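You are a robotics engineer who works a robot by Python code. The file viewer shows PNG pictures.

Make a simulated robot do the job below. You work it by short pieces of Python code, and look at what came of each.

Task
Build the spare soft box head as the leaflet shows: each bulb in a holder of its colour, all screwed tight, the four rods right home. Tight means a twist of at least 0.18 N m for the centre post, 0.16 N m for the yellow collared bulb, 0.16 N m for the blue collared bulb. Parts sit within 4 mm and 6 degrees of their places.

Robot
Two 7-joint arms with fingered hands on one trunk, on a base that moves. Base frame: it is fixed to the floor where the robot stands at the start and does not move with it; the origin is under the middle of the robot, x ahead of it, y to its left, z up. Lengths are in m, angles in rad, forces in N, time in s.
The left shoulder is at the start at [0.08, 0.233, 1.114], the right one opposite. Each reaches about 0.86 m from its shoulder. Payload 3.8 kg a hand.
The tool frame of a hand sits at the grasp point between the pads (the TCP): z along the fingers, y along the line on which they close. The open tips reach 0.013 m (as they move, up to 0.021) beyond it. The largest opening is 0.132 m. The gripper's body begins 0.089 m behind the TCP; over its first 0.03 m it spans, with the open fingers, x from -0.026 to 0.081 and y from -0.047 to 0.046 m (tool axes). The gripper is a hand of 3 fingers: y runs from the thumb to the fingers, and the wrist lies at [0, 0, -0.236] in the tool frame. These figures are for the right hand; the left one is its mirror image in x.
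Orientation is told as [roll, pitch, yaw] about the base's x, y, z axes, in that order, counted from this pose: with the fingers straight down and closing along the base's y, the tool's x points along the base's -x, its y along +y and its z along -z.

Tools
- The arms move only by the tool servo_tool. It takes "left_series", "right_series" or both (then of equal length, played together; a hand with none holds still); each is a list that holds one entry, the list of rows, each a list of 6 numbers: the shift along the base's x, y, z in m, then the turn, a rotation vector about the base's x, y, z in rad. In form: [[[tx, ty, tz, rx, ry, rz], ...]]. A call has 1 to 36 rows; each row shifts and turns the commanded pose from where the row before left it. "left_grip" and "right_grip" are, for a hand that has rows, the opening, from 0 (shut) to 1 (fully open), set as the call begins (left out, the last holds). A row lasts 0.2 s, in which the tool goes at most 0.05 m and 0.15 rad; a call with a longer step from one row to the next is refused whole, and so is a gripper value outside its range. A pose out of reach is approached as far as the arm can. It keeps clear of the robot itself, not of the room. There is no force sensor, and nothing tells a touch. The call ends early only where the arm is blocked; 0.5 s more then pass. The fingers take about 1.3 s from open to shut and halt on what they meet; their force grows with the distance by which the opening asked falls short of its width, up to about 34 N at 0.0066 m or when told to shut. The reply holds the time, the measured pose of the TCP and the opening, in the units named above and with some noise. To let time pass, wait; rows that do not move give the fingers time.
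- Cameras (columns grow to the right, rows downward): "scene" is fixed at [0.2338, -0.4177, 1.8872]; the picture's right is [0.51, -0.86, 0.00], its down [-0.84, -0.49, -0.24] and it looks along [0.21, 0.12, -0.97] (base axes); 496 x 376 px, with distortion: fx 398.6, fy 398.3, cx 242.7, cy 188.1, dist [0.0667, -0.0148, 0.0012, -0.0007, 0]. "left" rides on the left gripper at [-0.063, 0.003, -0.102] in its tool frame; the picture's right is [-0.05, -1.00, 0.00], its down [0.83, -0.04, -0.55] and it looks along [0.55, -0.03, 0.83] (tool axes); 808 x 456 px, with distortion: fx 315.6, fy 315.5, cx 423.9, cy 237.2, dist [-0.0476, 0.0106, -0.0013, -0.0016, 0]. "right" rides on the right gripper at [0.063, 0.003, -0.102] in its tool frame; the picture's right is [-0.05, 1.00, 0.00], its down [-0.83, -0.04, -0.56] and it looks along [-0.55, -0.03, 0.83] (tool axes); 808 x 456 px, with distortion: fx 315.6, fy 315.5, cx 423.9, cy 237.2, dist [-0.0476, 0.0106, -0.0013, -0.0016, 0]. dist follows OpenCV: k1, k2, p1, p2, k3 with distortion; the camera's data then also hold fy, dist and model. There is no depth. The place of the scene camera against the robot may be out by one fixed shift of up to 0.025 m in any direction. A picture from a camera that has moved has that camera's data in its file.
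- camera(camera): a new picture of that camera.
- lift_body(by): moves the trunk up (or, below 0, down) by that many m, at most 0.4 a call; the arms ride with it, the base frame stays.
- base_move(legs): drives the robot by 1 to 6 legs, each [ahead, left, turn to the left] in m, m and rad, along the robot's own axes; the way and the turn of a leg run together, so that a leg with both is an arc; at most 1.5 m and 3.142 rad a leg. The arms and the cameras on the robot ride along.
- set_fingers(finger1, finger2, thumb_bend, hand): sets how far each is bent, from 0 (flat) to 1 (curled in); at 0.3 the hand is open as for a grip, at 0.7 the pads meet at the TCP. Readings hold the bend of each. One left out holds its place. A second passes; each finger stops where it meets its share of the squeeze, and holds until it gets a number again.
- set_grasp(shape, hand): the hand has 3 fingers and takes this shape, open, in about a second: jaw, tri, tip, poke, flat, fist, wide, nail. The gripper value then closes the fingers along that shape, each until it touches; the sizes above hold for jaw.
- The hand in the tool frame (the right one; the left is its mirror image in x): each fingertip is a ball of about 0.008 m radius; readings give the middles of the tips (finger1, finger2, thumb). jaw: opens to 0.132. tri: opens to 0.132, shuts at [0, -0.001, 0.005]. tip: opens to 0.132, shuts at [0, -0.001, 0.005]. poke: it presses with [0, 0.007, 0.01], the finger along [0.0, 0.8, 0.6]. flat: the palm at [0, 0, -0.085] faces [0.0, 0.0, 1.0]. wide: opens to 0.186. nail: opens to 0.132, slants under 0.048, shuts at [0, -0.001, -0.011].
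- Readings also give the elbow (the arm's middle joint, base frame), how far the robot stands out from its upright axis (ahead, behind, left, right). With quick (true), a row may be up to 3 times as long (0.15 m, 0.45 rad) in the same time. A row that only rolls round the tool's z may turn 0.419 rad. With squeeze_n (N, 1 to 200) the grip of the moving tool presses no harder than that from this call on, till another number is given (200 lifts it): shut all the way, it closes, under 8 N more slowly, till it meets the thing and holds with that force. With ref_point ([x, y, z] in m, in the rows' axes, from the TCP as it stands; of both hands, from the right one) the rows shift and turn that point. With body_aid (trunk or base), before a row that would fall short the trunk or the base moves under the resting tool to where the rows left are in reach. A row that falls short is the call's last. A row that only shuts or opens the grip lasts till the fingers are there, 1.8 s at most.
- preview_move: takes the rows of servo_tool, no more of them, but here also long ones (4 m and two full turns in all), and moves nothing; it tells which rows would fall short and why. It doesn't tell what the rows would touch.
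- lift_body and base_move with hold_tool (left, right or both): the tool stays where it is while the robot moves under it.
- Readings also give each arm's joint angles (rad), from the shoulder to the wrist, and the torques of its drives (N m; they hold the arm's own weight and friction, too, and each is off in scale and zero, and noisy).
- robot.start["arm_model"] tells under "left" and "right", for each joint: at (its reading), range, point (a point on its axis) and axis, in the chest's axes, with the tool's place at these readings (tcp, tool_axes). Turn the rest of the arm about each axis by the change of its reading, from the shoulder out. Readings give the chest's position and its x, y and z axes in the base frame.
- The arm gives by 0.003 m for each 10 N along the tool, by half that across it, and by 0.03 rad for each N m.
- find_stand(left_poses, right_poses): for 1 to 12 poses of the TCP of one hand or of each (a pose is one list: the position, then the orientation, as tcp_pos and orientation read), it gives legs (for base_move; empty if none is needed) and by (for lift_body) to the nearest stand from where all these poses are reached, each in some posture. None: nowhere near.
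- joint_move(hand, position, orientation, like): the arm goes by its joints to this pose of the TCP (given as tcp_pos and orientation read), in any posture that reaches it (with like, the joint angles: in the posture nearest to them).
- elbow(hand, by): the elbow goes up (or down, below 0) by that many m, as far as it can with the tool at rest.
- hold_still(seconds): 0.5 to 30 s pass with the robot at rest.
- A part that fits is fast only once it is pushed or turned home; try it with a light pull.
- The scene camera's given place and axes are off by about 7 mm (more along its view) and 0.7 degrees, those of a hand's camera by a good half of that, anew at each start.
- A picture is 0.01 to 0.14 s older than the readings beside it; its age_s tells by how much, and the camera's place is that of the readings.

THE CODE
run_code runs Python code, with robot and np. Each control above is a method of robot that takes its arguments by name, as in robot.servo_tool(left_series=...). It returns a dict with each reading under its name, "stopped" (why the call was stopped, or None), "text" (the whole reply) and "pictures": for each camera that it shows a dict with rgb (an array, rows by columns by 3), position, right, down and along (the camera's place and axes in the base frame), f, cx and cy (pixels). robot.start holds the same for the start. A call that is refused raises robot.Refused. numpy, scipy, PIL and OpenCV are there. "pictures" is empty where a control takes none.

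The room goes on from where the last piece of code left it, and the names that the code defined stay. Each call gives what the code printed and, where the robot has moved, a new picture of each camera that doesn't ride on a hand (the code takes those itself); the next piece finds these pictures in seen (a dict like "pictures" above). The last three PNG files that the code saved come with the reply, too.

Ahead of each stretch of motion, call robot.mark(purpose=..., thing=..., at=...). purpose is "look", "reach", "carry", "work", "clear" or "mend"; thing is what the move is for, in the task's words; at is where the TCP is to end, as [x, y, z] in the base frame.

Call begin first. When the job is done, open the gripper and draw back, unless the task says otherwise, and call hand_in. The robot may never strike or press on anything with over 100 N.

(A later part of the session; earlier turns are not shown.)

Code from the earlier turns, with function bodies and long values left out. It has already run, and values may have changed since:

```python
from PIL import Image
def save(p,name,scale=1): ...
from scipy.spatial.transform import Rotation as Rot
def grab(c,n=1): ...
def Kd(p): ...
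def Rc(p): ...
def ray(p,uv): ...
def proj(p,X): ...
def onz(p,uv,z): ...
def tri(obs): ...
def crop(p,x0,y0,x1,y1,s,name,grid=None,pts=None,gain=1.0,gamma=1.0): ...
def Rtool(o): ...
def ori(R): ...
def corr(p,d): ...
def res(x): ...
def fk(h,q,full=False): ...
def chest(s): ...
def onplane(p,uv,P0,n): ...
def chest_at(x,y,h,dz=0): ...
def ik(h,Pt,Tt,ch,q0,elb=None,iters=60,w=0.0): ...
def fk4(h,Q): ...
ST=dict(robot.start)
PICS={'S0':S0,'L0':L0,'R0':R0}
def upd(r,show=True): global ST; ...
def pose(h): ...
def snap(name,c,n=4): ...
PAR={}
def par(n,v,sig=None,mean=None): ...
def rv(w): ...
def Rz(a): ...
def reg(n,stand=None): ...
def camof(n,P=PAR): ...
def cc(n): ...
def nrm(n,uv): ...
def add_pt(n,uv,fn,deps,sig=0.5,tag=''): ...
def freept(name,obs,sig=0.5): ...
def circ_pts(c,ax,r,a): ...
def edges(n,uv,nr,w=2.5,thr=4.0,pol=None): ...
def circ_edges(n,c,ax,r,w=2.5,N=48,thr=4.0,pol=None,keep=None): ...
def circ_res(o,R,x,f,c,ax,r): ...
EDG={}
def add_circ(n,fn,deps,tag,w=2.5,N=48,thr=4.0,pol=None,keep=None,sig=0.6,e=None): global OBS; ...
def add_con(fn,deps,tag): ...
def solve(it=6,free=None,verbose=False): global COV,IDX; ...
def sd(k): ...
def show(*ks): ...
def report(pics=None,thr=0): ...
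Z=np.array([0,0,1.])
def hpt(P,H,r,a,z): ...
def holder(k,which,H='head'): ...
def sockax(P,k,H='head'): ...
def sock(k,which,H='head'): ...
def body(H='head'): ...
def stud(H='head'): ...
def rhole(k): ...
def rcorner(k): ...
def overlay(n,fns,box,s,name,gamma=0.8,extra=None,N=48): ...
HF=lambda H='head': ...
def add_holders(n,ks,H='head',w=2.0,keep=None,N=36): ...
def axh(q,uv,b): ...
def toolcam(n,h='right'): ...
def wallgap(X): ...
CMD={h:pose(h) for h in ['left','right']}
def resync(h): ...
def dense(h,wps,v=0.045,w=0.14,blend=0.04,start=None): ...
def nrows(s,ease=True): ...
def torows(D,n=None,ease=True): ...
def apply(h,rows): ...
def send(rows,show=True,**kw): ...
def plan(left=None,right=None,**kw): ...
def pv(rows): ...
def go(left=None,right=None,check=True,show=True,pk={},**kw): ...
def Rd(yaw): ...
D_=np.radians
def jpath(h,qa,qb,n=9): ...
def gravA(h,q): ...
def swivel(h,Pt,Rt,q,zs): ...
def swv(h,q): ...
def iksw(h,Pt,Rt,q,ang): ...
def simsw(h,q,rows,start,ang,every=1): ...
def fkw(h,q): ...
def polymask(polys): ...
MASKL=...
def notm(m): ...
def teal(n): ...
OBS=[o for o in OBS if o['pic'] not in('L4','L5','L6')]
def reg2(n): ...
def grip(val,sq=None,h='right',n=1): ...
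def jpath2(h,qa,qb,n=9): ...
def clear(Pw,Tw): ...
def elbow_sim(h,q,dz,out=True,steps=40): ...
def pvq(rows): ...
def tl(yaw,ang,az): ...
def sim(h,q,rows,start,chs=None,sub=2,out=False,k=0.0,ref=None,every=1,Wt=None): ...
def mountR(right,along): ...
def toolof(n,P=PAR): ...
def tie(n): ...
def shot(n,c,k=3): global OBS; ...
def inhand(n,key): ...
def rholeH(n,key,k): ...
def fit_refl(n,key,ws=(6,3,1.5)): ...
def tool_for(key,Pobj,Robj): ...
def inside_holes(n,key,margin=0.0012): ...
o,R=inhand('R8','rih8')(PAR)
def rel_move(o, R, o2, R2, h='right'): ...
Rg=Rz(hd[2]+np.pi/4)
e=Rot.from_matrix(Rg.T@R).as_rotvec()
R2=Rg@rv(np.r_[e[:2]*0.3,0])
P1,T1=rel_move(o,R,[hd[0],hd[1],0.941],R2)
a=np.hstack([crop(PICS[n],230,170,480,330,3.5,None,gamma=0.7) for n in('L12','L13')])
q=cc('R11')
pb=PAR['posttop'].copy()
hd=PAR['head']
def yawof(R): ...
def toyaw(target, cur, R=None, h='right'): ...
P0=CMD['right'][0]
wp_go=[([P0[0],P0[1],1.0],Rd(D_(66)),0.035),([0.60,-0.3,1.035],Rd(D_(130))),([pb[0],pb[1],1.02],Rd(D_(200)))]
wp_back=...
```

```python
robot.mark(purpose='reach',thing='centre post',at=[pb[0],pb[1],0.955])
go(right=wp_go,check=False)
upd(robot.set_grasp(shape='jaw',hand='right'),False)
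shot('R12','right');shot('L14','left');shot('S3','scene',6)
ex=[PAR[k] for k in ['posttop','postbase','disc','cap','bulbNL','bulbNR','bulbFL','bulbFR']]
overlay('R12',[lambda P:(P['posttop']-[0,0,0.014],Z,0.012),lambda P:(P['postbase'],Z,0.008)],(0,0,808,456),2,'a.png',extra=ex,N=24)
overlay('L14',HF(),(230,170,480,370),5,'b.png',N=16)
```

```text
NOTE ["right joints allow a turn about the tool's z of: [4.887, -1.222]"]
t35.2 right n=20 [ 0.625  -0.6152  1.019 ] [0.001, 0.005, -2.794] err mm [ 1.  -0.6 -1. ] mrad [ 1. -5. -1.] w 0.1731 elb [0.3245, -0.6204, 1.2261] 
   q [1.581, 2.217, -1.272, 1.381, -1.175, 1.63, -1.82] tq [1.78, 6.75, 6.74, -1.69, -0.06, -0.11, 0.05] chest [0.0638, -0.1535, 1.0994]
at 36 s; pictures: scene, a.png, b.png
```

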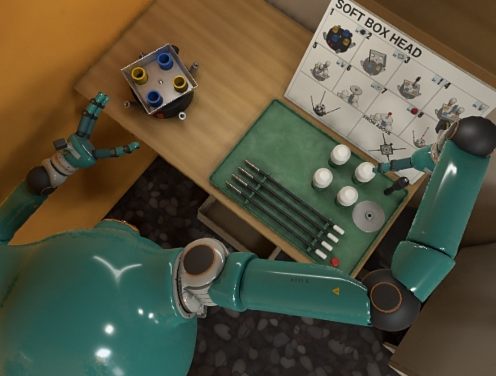

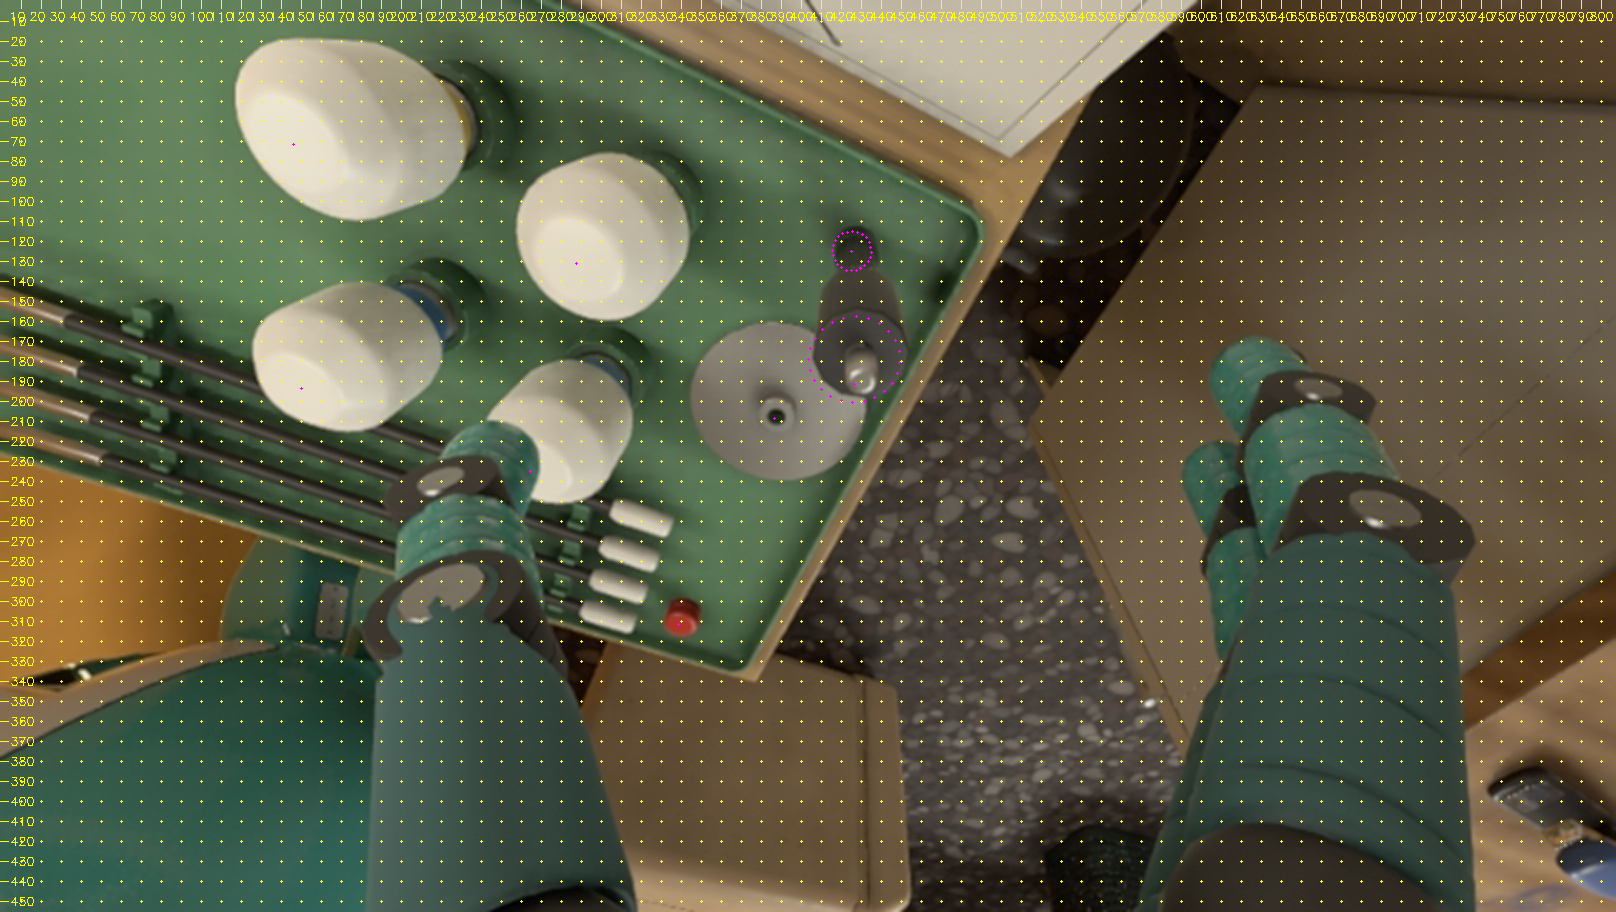

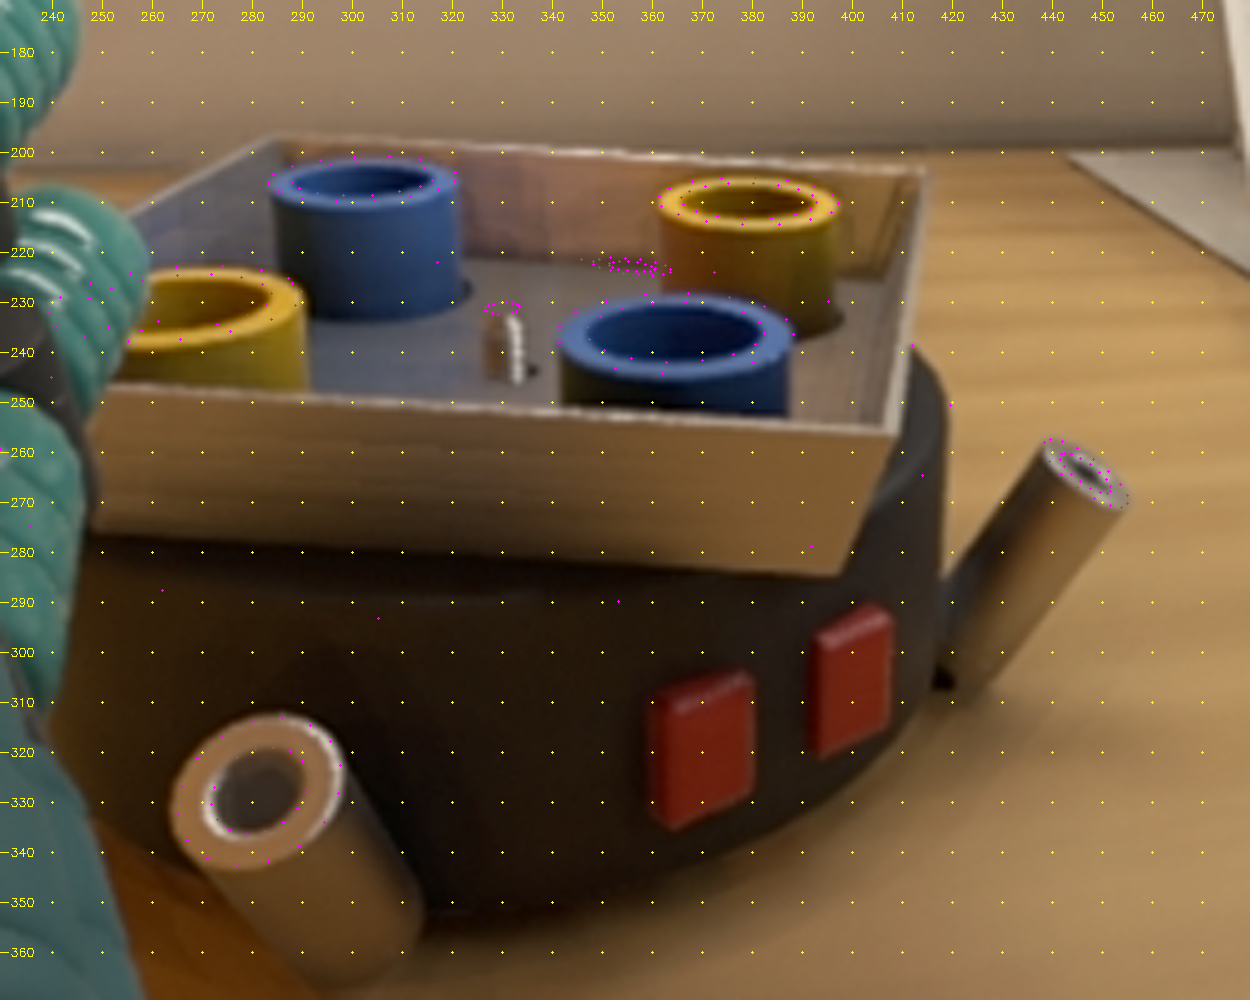

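```python
def cyl_pts(q,o,ax,r,hs):
    C=o+np.outer(hs,ax);d=C-q['position'];d-=np.outer(d@ax,ax);L=np.linalg.norm(d,axis=1)[:,None];d/=L;s=np.cross(ax,d);k=np.clip(r/L,0,1)
    return [C+r*(sg*s*np.sqrt(1-k*k)-d*k) for sg in(1,-1)],C
def cyl_res(oc,R,x,f,o,ax,r):
    v=x@R.T;nn=np.cross(v,ax);L=np.linalg.norm(nn,axis=1);dist=np.abs(nn@(o-oc))/L
    vp=v-np.outer(v@ax,ax);t=(vp@(o-oc))/np.sum(vp*vp,1)
    return (dist-r)/t*f
def add_cyl(n,fn,deps,tag,h0,h1,w=2.5,N=10,thr=3,pol=None,keep=None,sig=0.6,sides=(0,1)):
    global OBS
    OBS=[o for o in OBS if not(o['pic']==n and o['tag']==tag)]
    q=cc(n);o,ax,r=fn(PAR);Xs,C=cyl_pts(q,o,ax,r,np.linspace(h0,h1,N));E=[]
    for j in sides:
        X=Xs[j];uv=proj(q,X);t=proj(q,X+ax*0.001)-uv;nr=np.c_[t[:,1],-t[:,0]];nr/=np.linalg.norm(nr,axis=1)[:,None];nr*=np.sign(np.sum(nr*(uv-proj(q,C)),1))[:,None]
        e,ok=edges(n,uv,nr,w,thr,pol)
        if keep is not None: ok&=keep(uv,X)
        E.append(e[ok])
    e=np.concatenate(E);EDG[(n,tag)]=e
    if len(e)<3: return
    x=nrm(n,e);f=PICS[n]['f']
    OBS.append(dict(pic=n,deps=PICS[n]['deps']+deps,fn=lambda P:cyl_res(*camof(n,P),x,f,*fn(P))/sig,tag=tag,sig=sig))
def edgepic(n,box,s,name,gamma=0.7,tags=None):
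    return crop(PICS[n],*box,s,name,grid=10,gamma=gamma,pts=np.concatenate([e for (m,t),e in EDG.items() if m==n and (tags is None or t.startswith(tags))]+[np.zeros((0,2))]))
def drop(n,tag):
    global OBS
    OBS=[o for o in OBS if not(o['pic']==n and o['tag'].startswith(tag))]
par('br',[0.0225,0.012],0.002);par('pr',[0.012,0.006,0.008,0.003],0.001);par('dr',[0.042,-0.009,0.009,0.0035],0.003)
freept('disc',dict(R12=(388,207.5)),0.5);freept('cap',dict(R12=(340.3,311.5)),0.7);freept('posttop',dict(R12=(430,190.3)),0.8)
freept('rodendD',dict(R12=(335.3,262)),1);freept('rodendC',dict(R12=(329,279.5)),1);freept('rodendB',dict(R12=(323,295.5)),1);freept('rodendA',dict(R12=(317,310.3)),1)
solve(5)
for w in [3,1.5]:
    for n,ks in [('R12',['NL','FL','FR']),('R2',['NL','NR','FL','FR']),('R1',['NL','NR','FR']),('L6',['NL','FL'])]:
        for k in ks: add_cyl(n,lambda P,k=k:(P['bulb'+k],Z,P['br'][0]),['bulb'+k,'br'],'b'+k,-0.040,-0.018,w=w,N=8,pol=[-1,-1,-1],thr=8)
    for n in ['R12','R2','R1','L6']: add_cyl(n,lambda P:(P['posttop'],Z,P['pr'][0]),['posttop','pr'],'pg',-0.052,-0.018,w=w,N=10,thr=1.5)
    add_cyl('R2',lambda P:(P['posttop'],Z,P['pr'][1]),['posttop','pr'],'ps',-0.105,-0.07,w=w,N=10,thr=1.5)
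    for n in ['R12','R1','S0']: add_circ(n,lambda P:(P['disc']+[0,0,P['dr'][1]],Z,P['dr'][0]),['disc','dr'],'dr',w=w,N=30,pol=[-1,0,-1])
    solve(5)
show('cal_right','head','posttop','postbase','bulbNL','bulbNR','bulbFL','bulbFR','br','pr','disc','dr','cap','pic_R12');report(['R12','R2'],0.3)
edgepic('R12',(330,100,480,250),8,'a.png',0.55);edgepic('R2',(0,40,330,280),4.5,'b.png')
print(toolof('R12')[0]-CMD['right'][0])
```

```text
cal_right [-0.0029 -0.0003 -0.0038  0.0019 -0.0004 -0.0022] +- [0.37 0.45 0.46 0.78 0.86 0.82]
head [0.5711 0.0472 0.3183] +- [0.31 0.45 0.72]
posttop [ 0.6248 -0.6154  0.9829] +- [0.39 0.44 0.78]
postbase [ 0.6249 -0.6154  0.8547] +- [0.48 0.52 1.24]
bulbNL [ 0.553  -0.4499  0.9412] +- [0.33 0.37 0.82]
bulbNR [ 0.5433 -0.5242  0.9411] +- [0.37 0.46 0.82]
bulbFL [ 0.6301 -0.4597  0.9411] +- [0.37 0.41 0.83]
bulbFR [ 0.6205 -0.5343  0.9412] +- [0.4  0.42 0.82]
br [0.0226 0.012 ] +- [0.05 2.  ]
pr [0.0122 0.0064 0.008  0.003 ] +- [0.06 0.13 1.   1.  ]
disc [ 0.5434 -0.6021  0.8635] +- [0.4  0.45 0.95]
dr [ 0.0418 -0.009   0.009   0.0035] +- [0.11 0.74 3.   3.  ]
cap [ 0.3942 -0.5803  0.8652] +- [0.83 0.73 1.15]
pic_R12 [-0.0003  0.0006 -0.0002  0.0005  0.0003  0.0005] +- [0.52 0.5  0.46 1.06 1.04 1.  ]
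R2 so2 24 0.75
R12 posttop 2 0.66
R12 rodendD 2 2.19
R12 rodendC 2 1.47
R12 rodendB 2 1.87
R12 rodendA 2 2.07
R12 pg 20 0.3
[ 0.00113278 -0.00074925 -0.0006567 ]
at 36 s; pictures: a.png, b.png
```

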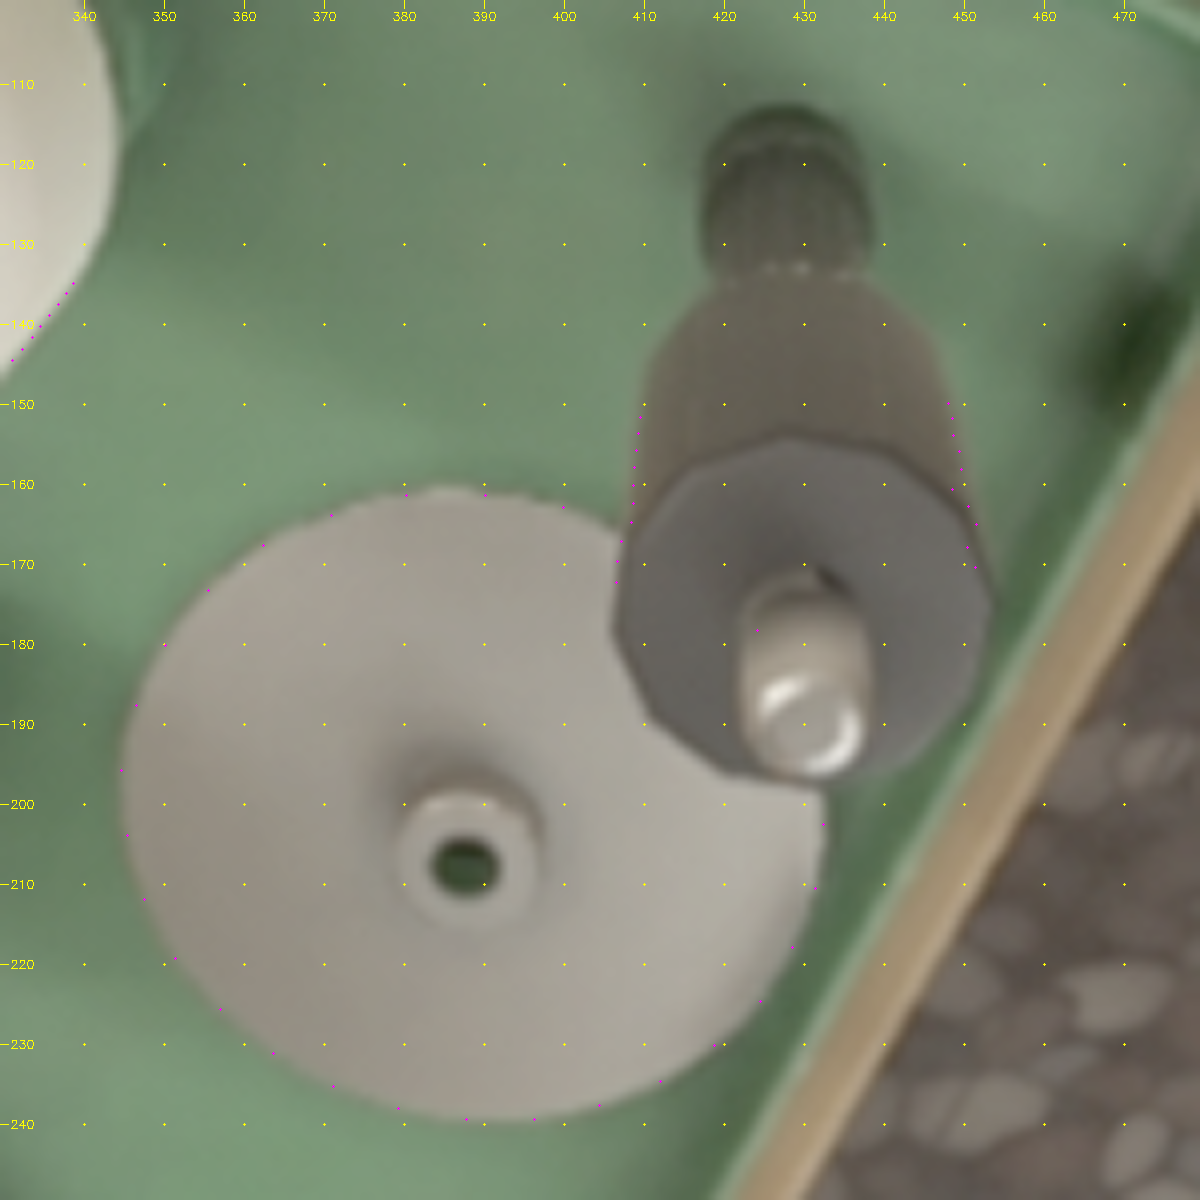

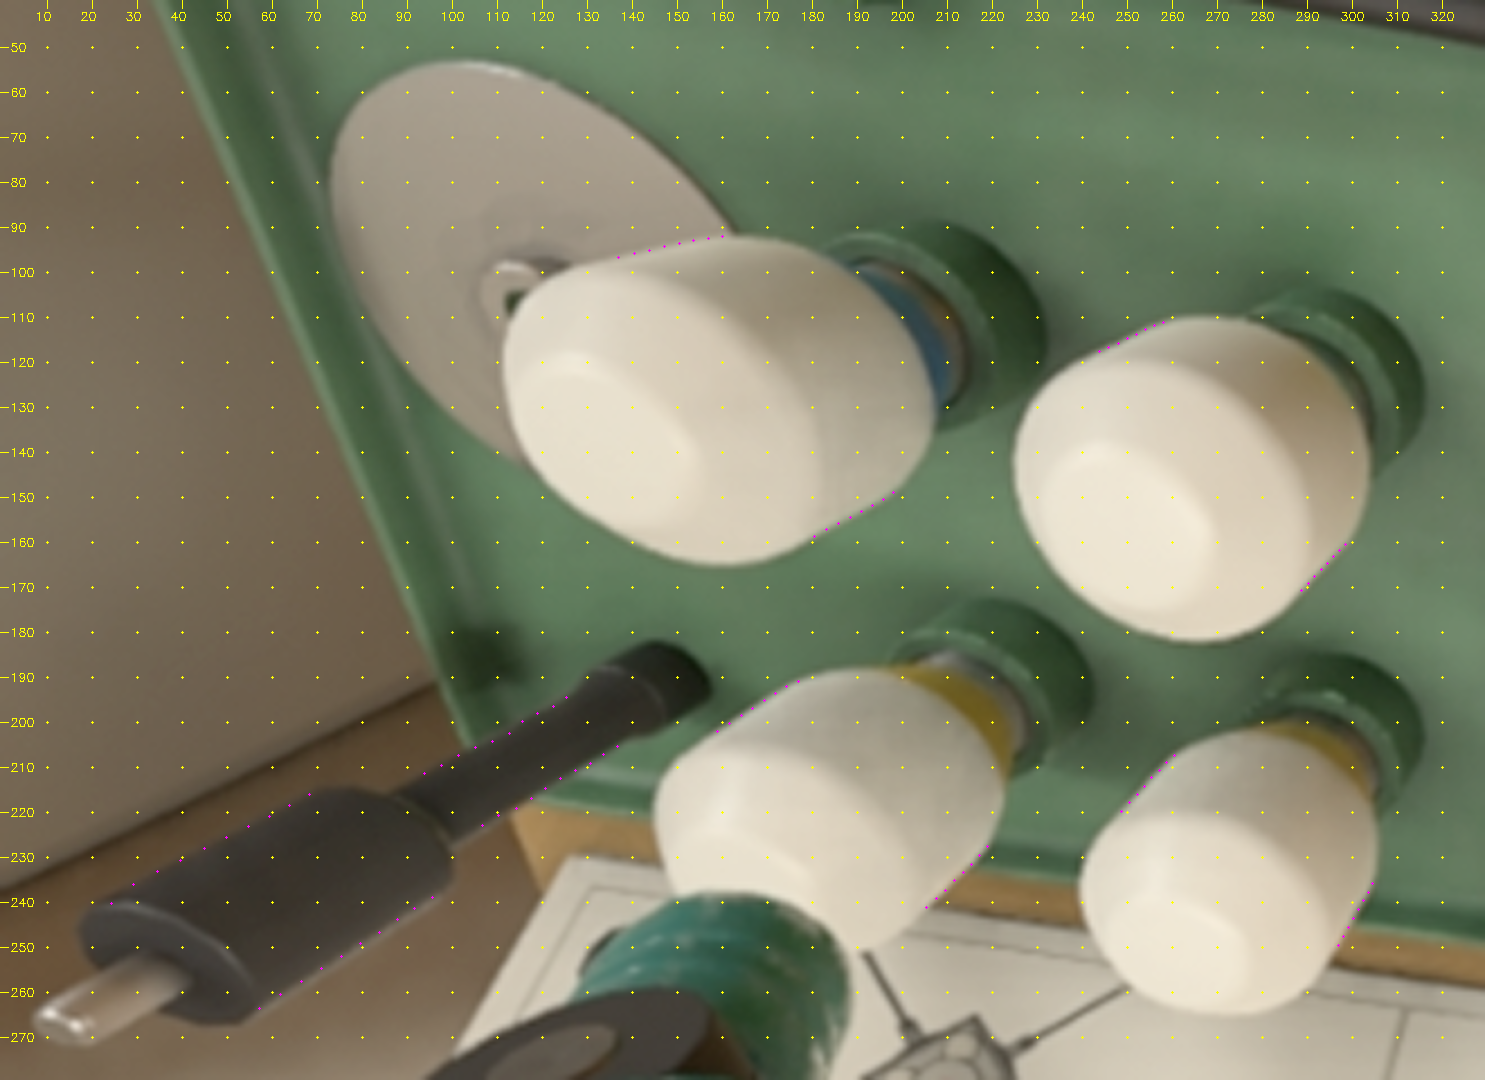

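```python
pb=PAR['posttop'].copy()
go(right=[([pb[0]-0.0004,pb[1]+0.0003,0.985],None,0.018),([pb[0]-0.0004,pb[1]+0.0003,0.958],None,0.014)],right_grip=0.42)
shot('R13','right');print(ST['right_fingertips'])
q=cc('R13')
overlay('R13',[lambda P:(P['posttop']-[0,0,0.014],Z,0.0122),lambda P:(P['postbase'],Z,0.008),lambda P:(P['posttop'],Z,0.003)],(250,80,620,400),4,'a.png',N=24,gamma=0.6)
t,T=toolof('R13');print(T.T@(pb-t))
```

```text
preview 5 rows: every row is in reach
NOTE ["right joints allow a turn about the tool's z of: [4.887, -1.222]"]
t37.5 right n=5 [ 0.6243 -0.6151  0.9582] [0.003, 0.003, -2.795] err mm [-0.1  0.   0.2] mrad [-2. -4. -2.] w 0.066 elb [0.3251, -0.6192, 1.2218] 
   q [1.59, 2.217, -1.456, 1.464, -1.154, 1.44, -1.812] tq [2.23, 6.41, 6.82, -1.75, -0.03, -0.13, 0.04] chest [0.0637, -0.1536, 1.0999]
[[0.0116, 0.0368, 0.0054], [-0.0119, 0.038, 0.0064], [0.0004, -0.0438, 0.0048]]
[-0.00025076 -0.00078658 -0.02439844]
at 38 s; pictures: scene, a.png
```

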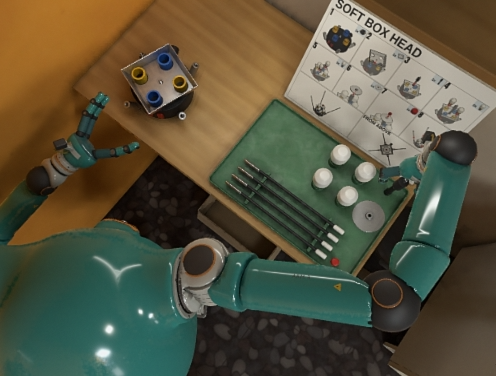

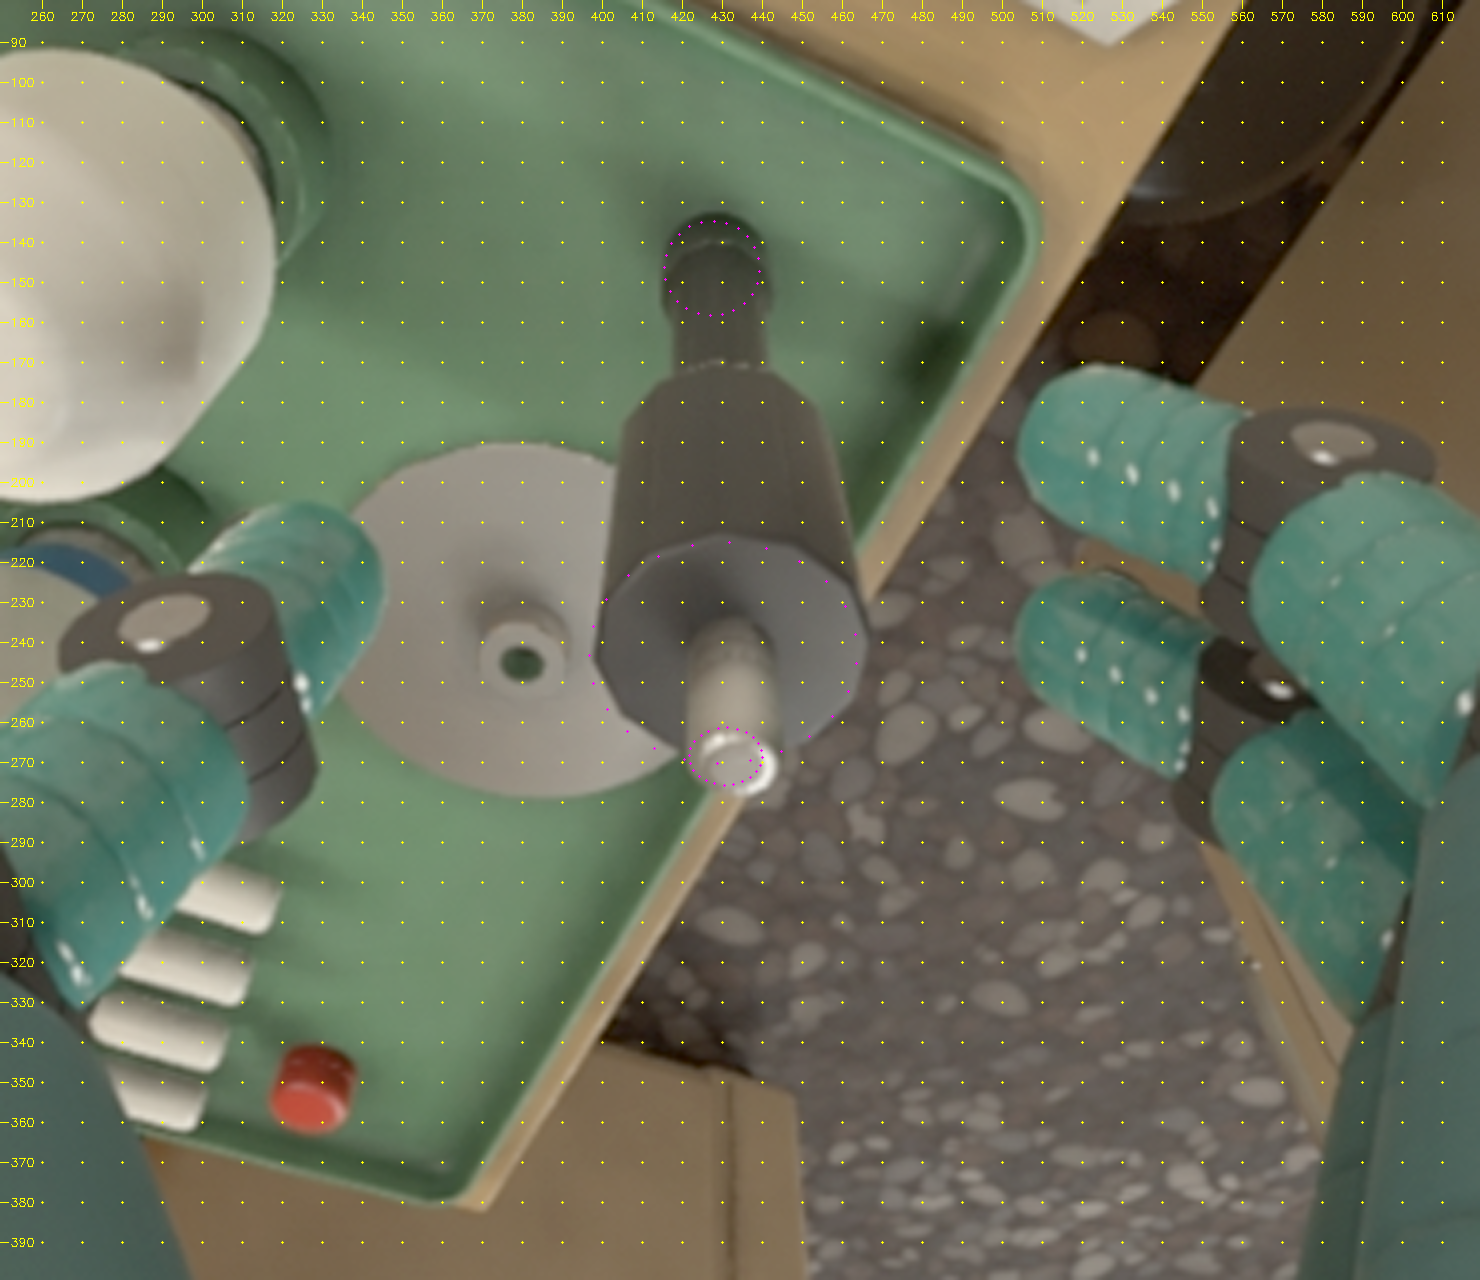

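```python
grip(0.0,18)
shot('R14','right')
overlay('R14',[lambda P:(P['posttop']-[0,0,0.014],Z,0.0122),lambda P:(P['postbase'],Z,0.008),lambda P:(P['posttop'],Z,0.003)],(200,80,700,456),3,'a.png',N=24,gamma=0.6)
```

```text
NOTE ["right joints allow a turn about the tool's z of: [4.887, -1.222]"]
t39.5 right n=1 [ 0.6244 -0.6153  0.9579] [0.003, 0.003, -2.795] err mm [-0.  -0.2 -0.1] mrad [-2. -4. -2.] w 0.0175 elb [0.3251, -0.6192, 1.2218] 
   q [1.59, 2.218, -1.456, 1.464, -1.154, 1.438, -1.812] tq [2.05, 5.66, 6.84, -1.78, 0.06, -0.13, -0.01] chest [0.0638, -0.1537, 1.0998]
   tips [[0.0126, 0.0153, 0.005], [-0.0119, 0.0159, 0.0051], [0.0005, -0.0183, 0.0039]] [0.65, 0.65, 0.65]
at 39 s; pictures: scene, a.png
```

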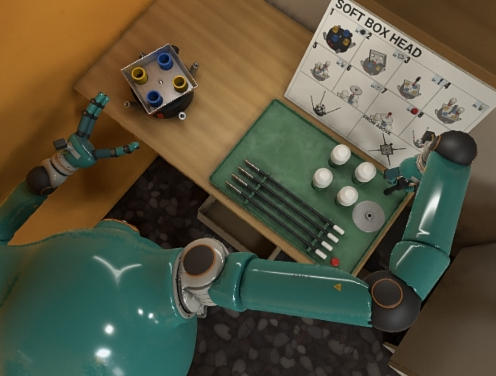

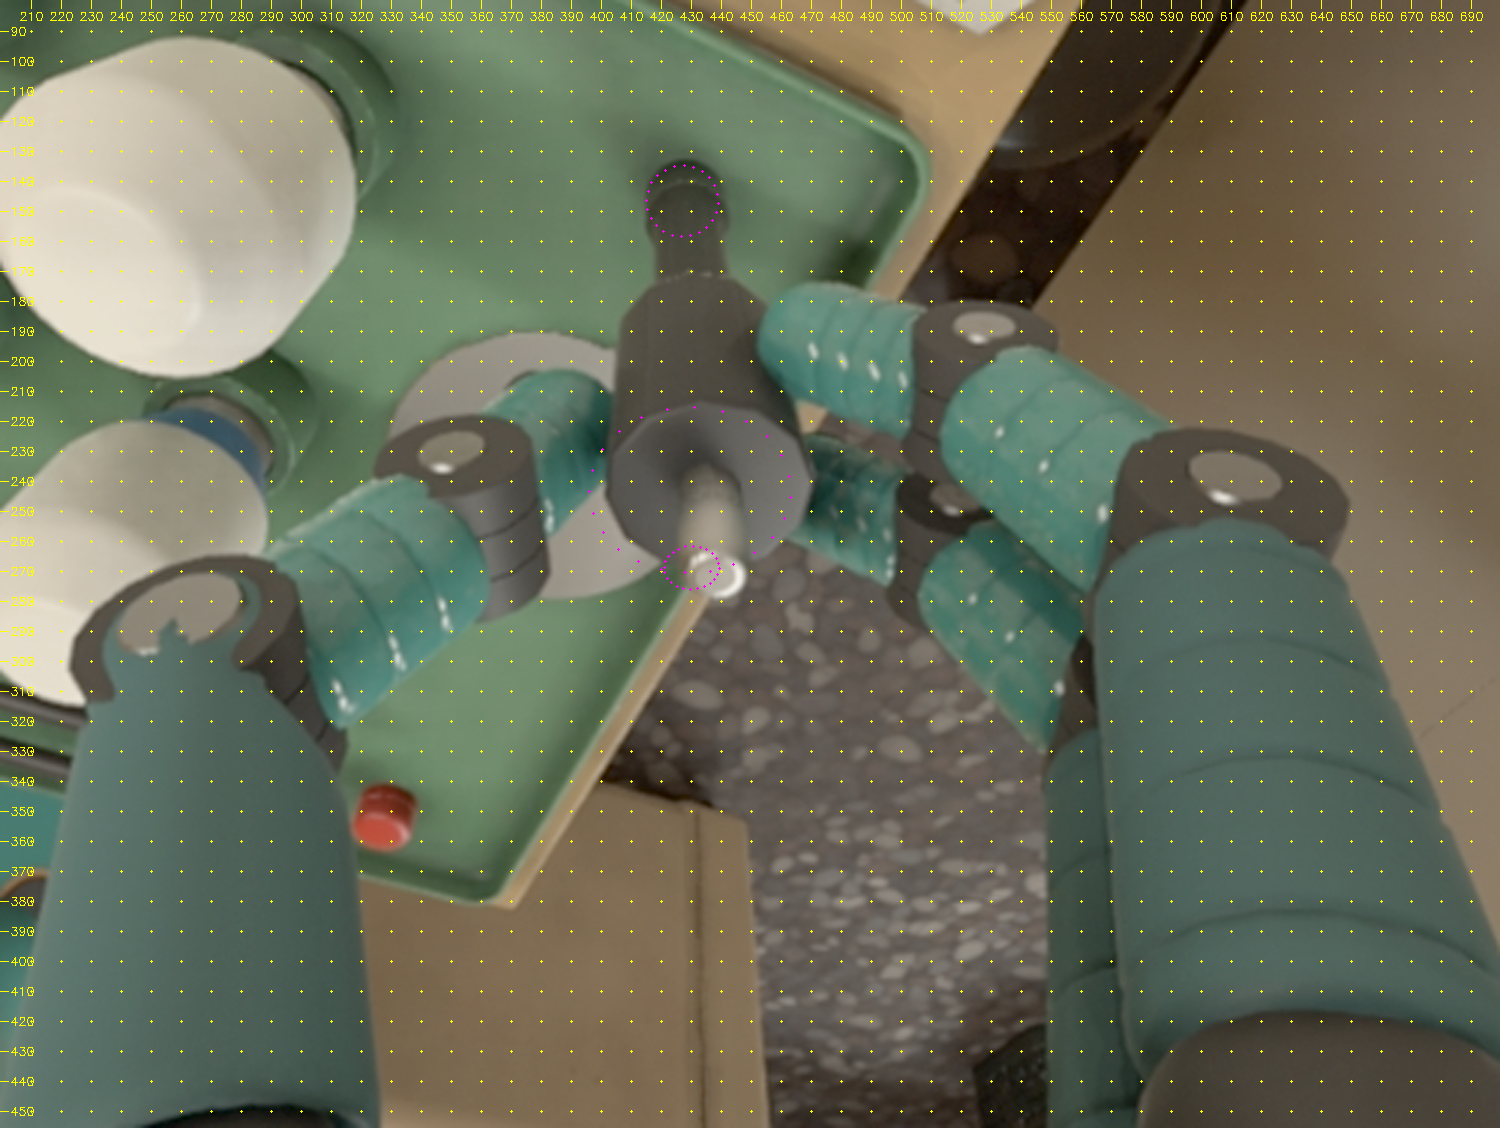

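```python
hd=PAR['head'];P0=CMD['right'][0]
robot.mark(purpose='carry',thing='centre post',at=[hd[0],hd[1],1.025])
go(right=[([P0[0],P0[1],0.985],None,0.022),([P0[0]-0.005,P0[1],1.075],Rd(D_(210))),([0.585,-0.3,1.075],Rd(D_(268))),([hd[0],hd[1],1.072],Rd(D_(328))),([hd[0],hd[1],1.037],Rd(D_(330)),0.02)],pk=dict(blend=0.03))
shot('R15','right');shot('L15','left');print(ST['right_fingertips'])
overlay('R15',[holder(k,1) for k in range(4)]+[stud()],(280,20,580,320),5,'a.png',N=24,gamma=0.6)
overlay('L15',[holder(k,1) for k in range(4)]+[stud()],(220,0,460,270),5,'b.png',N=12,gamma=0.7)
```

```text
preview 21 rows: every row is in reach
NOTE ["right joints allow a turn about the tool's z of: [6.109, -0.175]"]
t44.1 right n=21 [0.5711 0.0464 1.0364] [0.002, -0.002, -0.521] err mm [-0.  -0.8 -0.6] mrad [ 1. -3.  3.] w 0.0174 elb [0.5089, -0.2389, 1.2099] 
   q [2.194, 0.745, -1.306, 1.19, -1.335, 1.759, -2.737] tq [18.91, 3.73, 7.2, -1.07, 0.01, -0.03, 0.05] chest [0.0615, -0.1542, 1.1015]
[[0.0126, 0.0153, 0.005], [-0.0119, 0.0159, 0.0051], [0.0001, -0.0168, 0.0045]]
at 44 s; pictures: scene, a.png, b.png
```

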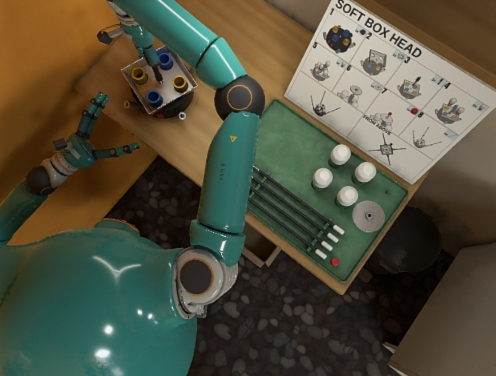

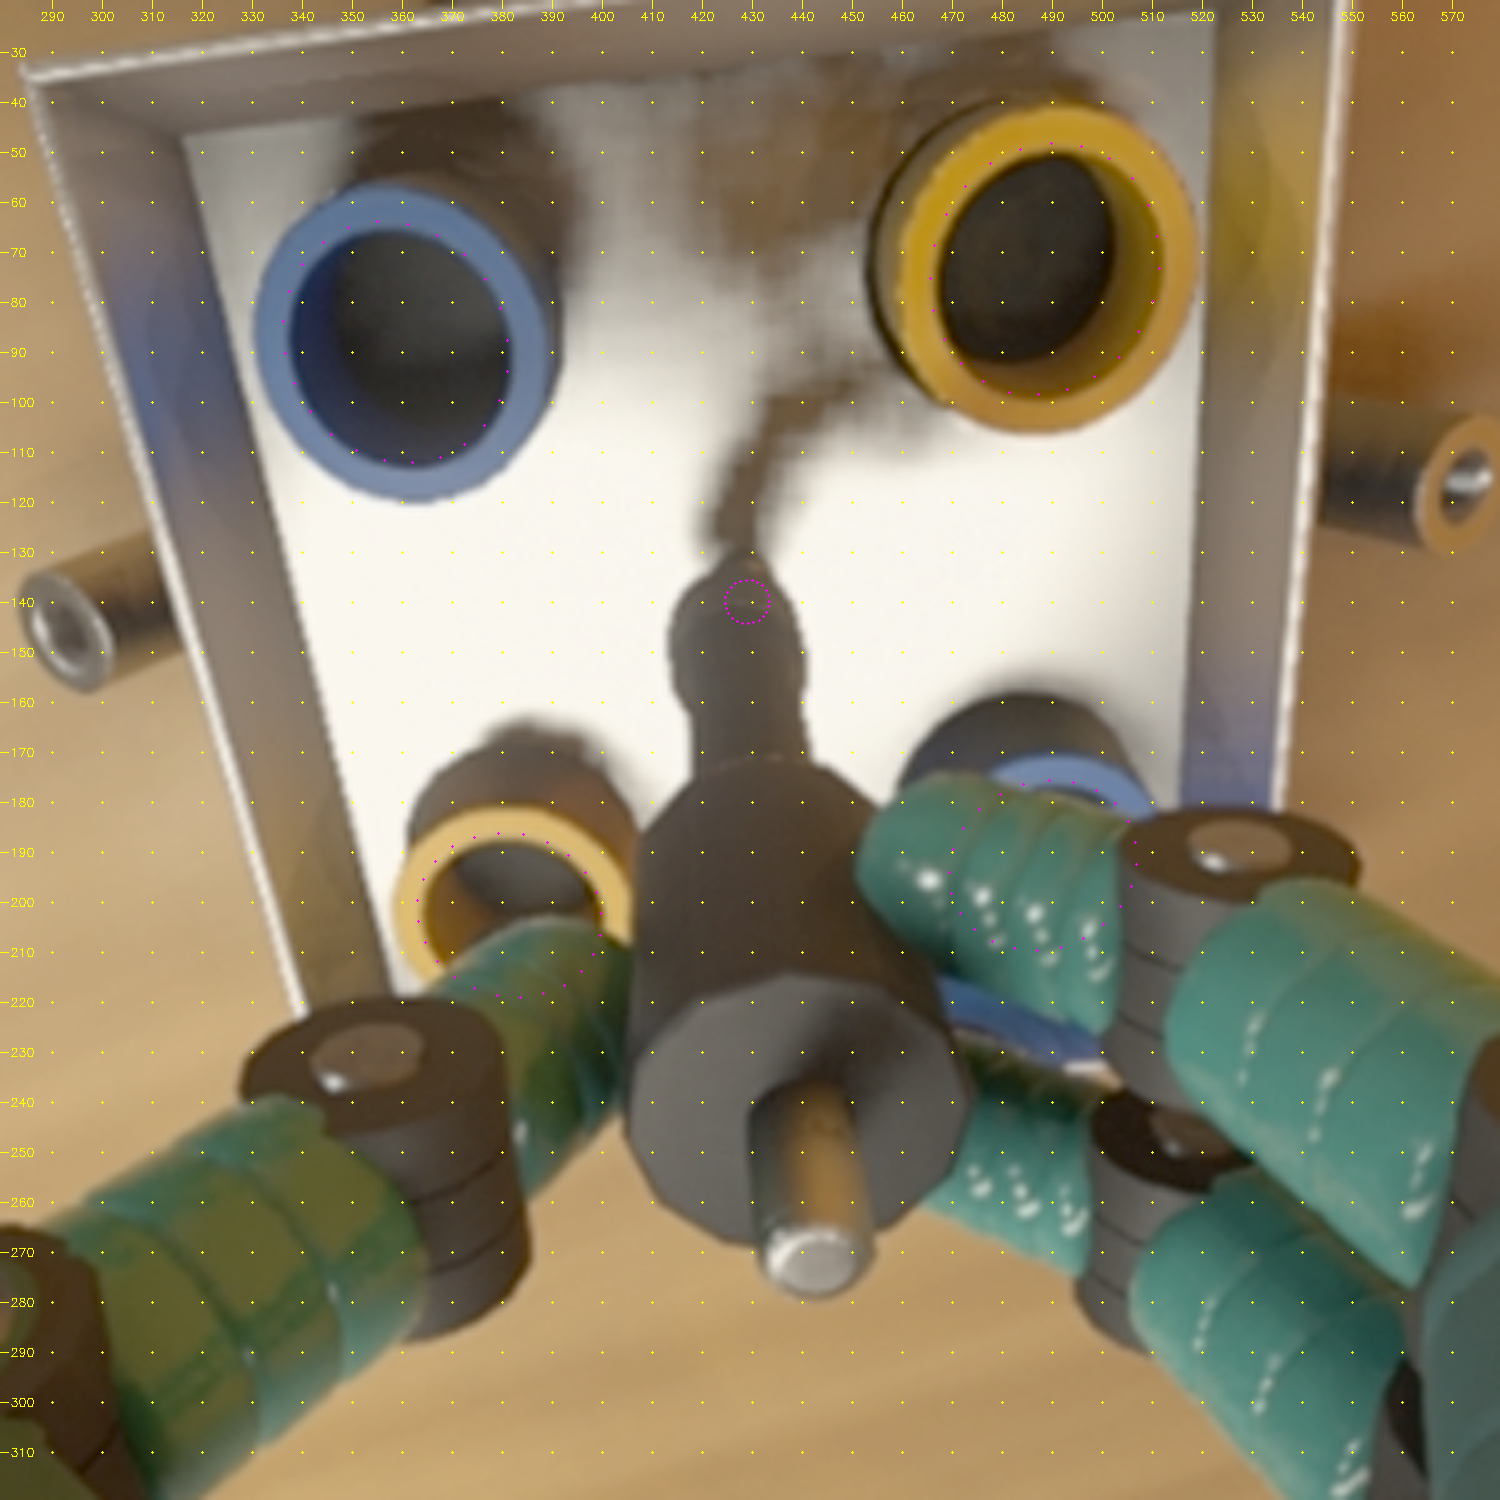

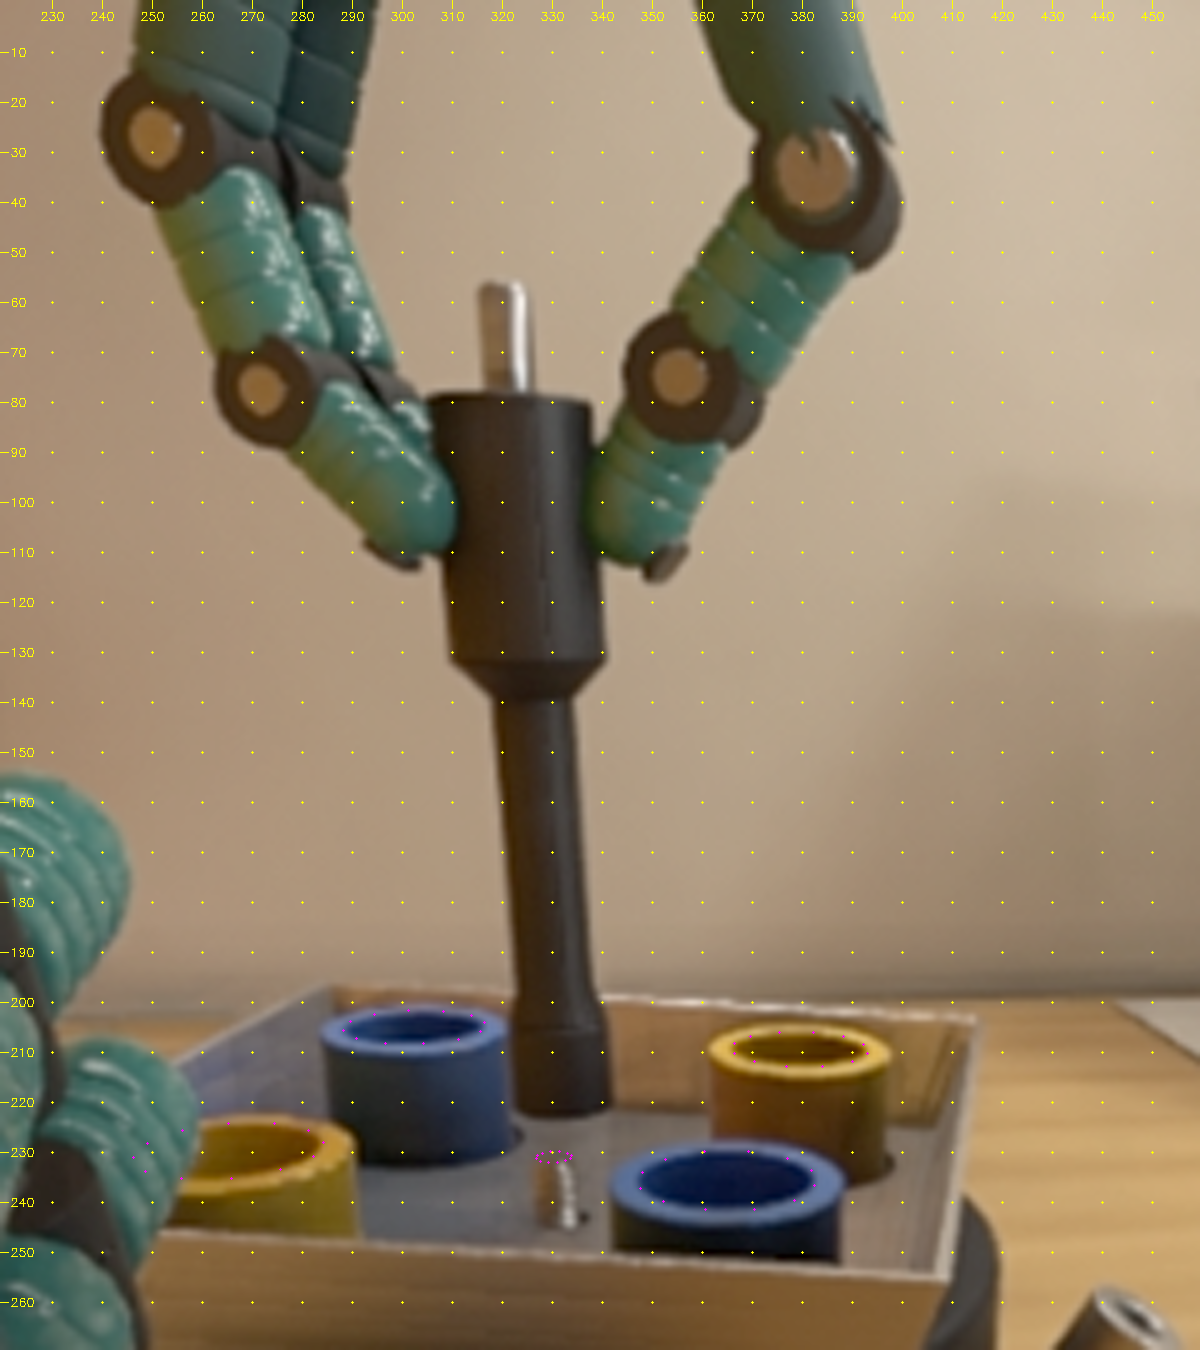

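```python
def axis(key):
    def f(P):
        d=P[key];a=np.array([d[3],d[4],1.]);return d[:3],a/np.linalg.norm(a)
    return f
def a_cyl(key,rk,i): g=axis(key);return lambda P:(*g(P),P[rk][i])
def a_circ(key,hfn,rk,i):
    g=axis(key)
    def f(P):
        o,a=g(P);return o+a*(hfn(P) if callable(hfn) else hfn),a,P[rk][i]
    return f
def a_pt(key,hfn):
    g=axis(key)
    def f(P):
        o,a=g(P);return o+a*(hfn(P) if callable(hfn) else hfn)
    return f
def headobs(n,H='head',ks=(0,1,2,3),keep=None,ws=(2.2,1.5),N=30):
    for w in ws:
        for k in ks:
            pol=np.array([1,0.9,0.3] if k%2 else [0.6,0.8,1])
            add_circ(n,holder(k,1,H),[H,'hd'],f'hi{k}',w=w,pol=pol,N=N,thr=2,keep=keep)
        solve(3,free=['pic_'+n]+([H] if H!='head' else []))
par('ph',[0.128,0.1135],0.002);PAR['pr'][2]=0.0085
headobs('R15',ks=(1,2,3),keep=lambda uv,X:uv[:,1]<203);headobs('L15',keep=notm(MASKL))
par('p15',[0.571,0.045,0.932,0.015,0.025],[.01]*3+[.1]*2)
add_pt('R15',(442.3,271.2),a_pt('p15',lambda P:P['ph'][0]),['p15','ph'],0.6,'ptop');add_pt('L15',(320.2,56.3),a_pt('p15',lambda P:P['ph'][0]),['p15','ph'],0.7,'ptop')
add_pt('L15',(332.2,220.3),a_pt('p15',0),['p15'],0.7,'pbot')
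solve(5,free=['p15'])
for w in [3,1.5]:
    add_cyl('L15',a_cyl('p15','pr',1),['p15','pr'],'ps',0.024,0.062,w=w,N=10,pol=[1,1,1])
    add_cyl('L15',a_cyl('p15','pr',0),['p15','pr'],'pg',0.074,0.085,w=w,N=5,pol=[1,1,1])
    add_cyl('L15',a_cyl('p15','pr',2),['p15','pr'],'pf',0.003,0.012,w=w,N=5,pol=[1,1,1])
    add_cyl('R15',a_cyl('p15','pr',1),['p15','pr'],'ps',0.036,0.052,w=w,N=5,pol=[1,1,1])
    add_cyl('R15',a_cyl('p15','pr',2),['p15','pr'],'pf',0.002,0.014,w=w,N=5,pol=[1,1,1])
    add_circ('R15',a_circ('p15',lambda P:P['ph'][1],'pr',0),['p15','pr','ph'],'pgt',w=w,N=36,thr=1.5,keep=lambda uv,X:uv[:,1]<262)
    add_circ('R15',a_circ('p15',0,'pr',2),['p15','pr'],'pbc',w=w,N=36,pol=[1,1,1],keep=lambda uv,X:(uv[:,1]<144)&((uv[:,0]<422)|(uv[:,0]>435)))
    add_circ('L15',a_circ('p15',0,'pr',2),['p15','pr'],'pbc',w=w,N=24,pol=[1,1,1],keep=lambda uv,X:(uv[:,1]>220.8))
    solve(4)
show('p15','pr','ph','head','hd','cal_right','pic_R15','pic_L15');report(['R15','L15'],0.2)
t,T=toolof('R15');o,a=axis('p15')(PAR);print('in tool: bottom',(T.T@(o-t)).round(4),'axis',(T.T@a).round(4),'tool-cmd',(t-CMD['right'][0]).round(4))
a1=edgepic('R15',(390,120,490,290),6,None,0.6,'p');a2=edgepic('L15',(290,60,390,230),6,None,0.7,'p');Image.fromarray(np.hstack([a1,a2])).save('a.png')
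q=cc('L15')
for nm,uv,x in [('f mid',(250.5,27),0.022),('f dist',(272,77.5),0.021),('t mid',(382,34),0.011),('t dist',(355.5,75),0.010)]: print(nm,(T.T@(onplane(q,uv,t+T[:,0]*x,T[:,0])-t)).round(4))
```

```text
p15 [0.5691 0.0451 0.9335 0.0217 0.0297] +- [0.65 0.43 0.45 5.27 2.26]
pr [0.0122 0.0065 0.0085 0.003 ] +- [0.05 0.08 0.12 1.  ]
ph [0.1298 0.1149] +- [0.45 0.48]
head [0.5712 0.0472 0.318 ] +- [0.26 0.37 0.67]
hd [0.9354 0.0549 0.0179 0.0135 0.907  0.0817 0.9233 0.003 ] +- [0.38 0.06 0.03 0.02 0.43 0.11 0.42 0.06]
cal_right [-0.0029 -0.0002 -0.0039  0.0018 -0.0007 -0.0019] +- [0.34 0.39 0.42 0.77 0.82 0.78]
pic_R15 [-0.0006 -0.0006 -0.0002  0.0002  0.001   0.0006] +- [0.38 0.37 0.33 1.08 1.01 0.9 ]
pic_L15 [ 0.0004  0.     -0.0001  0.0009 -0.0007  0.0012] +- [0.35 0.37 0.46 0.92 0.99 0.91]
L15 hi0 30 0.36
L15 hi1 16 0.23
L15 hi3 30 0.31
L15 ptop 2 0.62
L15 pbot 2 0.38
L15 pg 10 0.23
R15 ps 7 0.56
R15 pf 7 0.25
R15 pgt 25 0.46
R15 pbc 4 0.22
in tool: bottom [ 0.0014 -0.002   0.1026] axis [-0.0058  0.0368 -0.9993] tool-cmd [-0.     -0.0009 -0.0008]
f mid [ 0.022   0.0434 -0.0408]
f dist [ 0.021   0.0315 -0.0093]
t mid [ 0.011  -0.0466 -0.0417]
t dist [ 0.01   -0.0271 -0.0145]
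at 44 s; pictures: a.png
```

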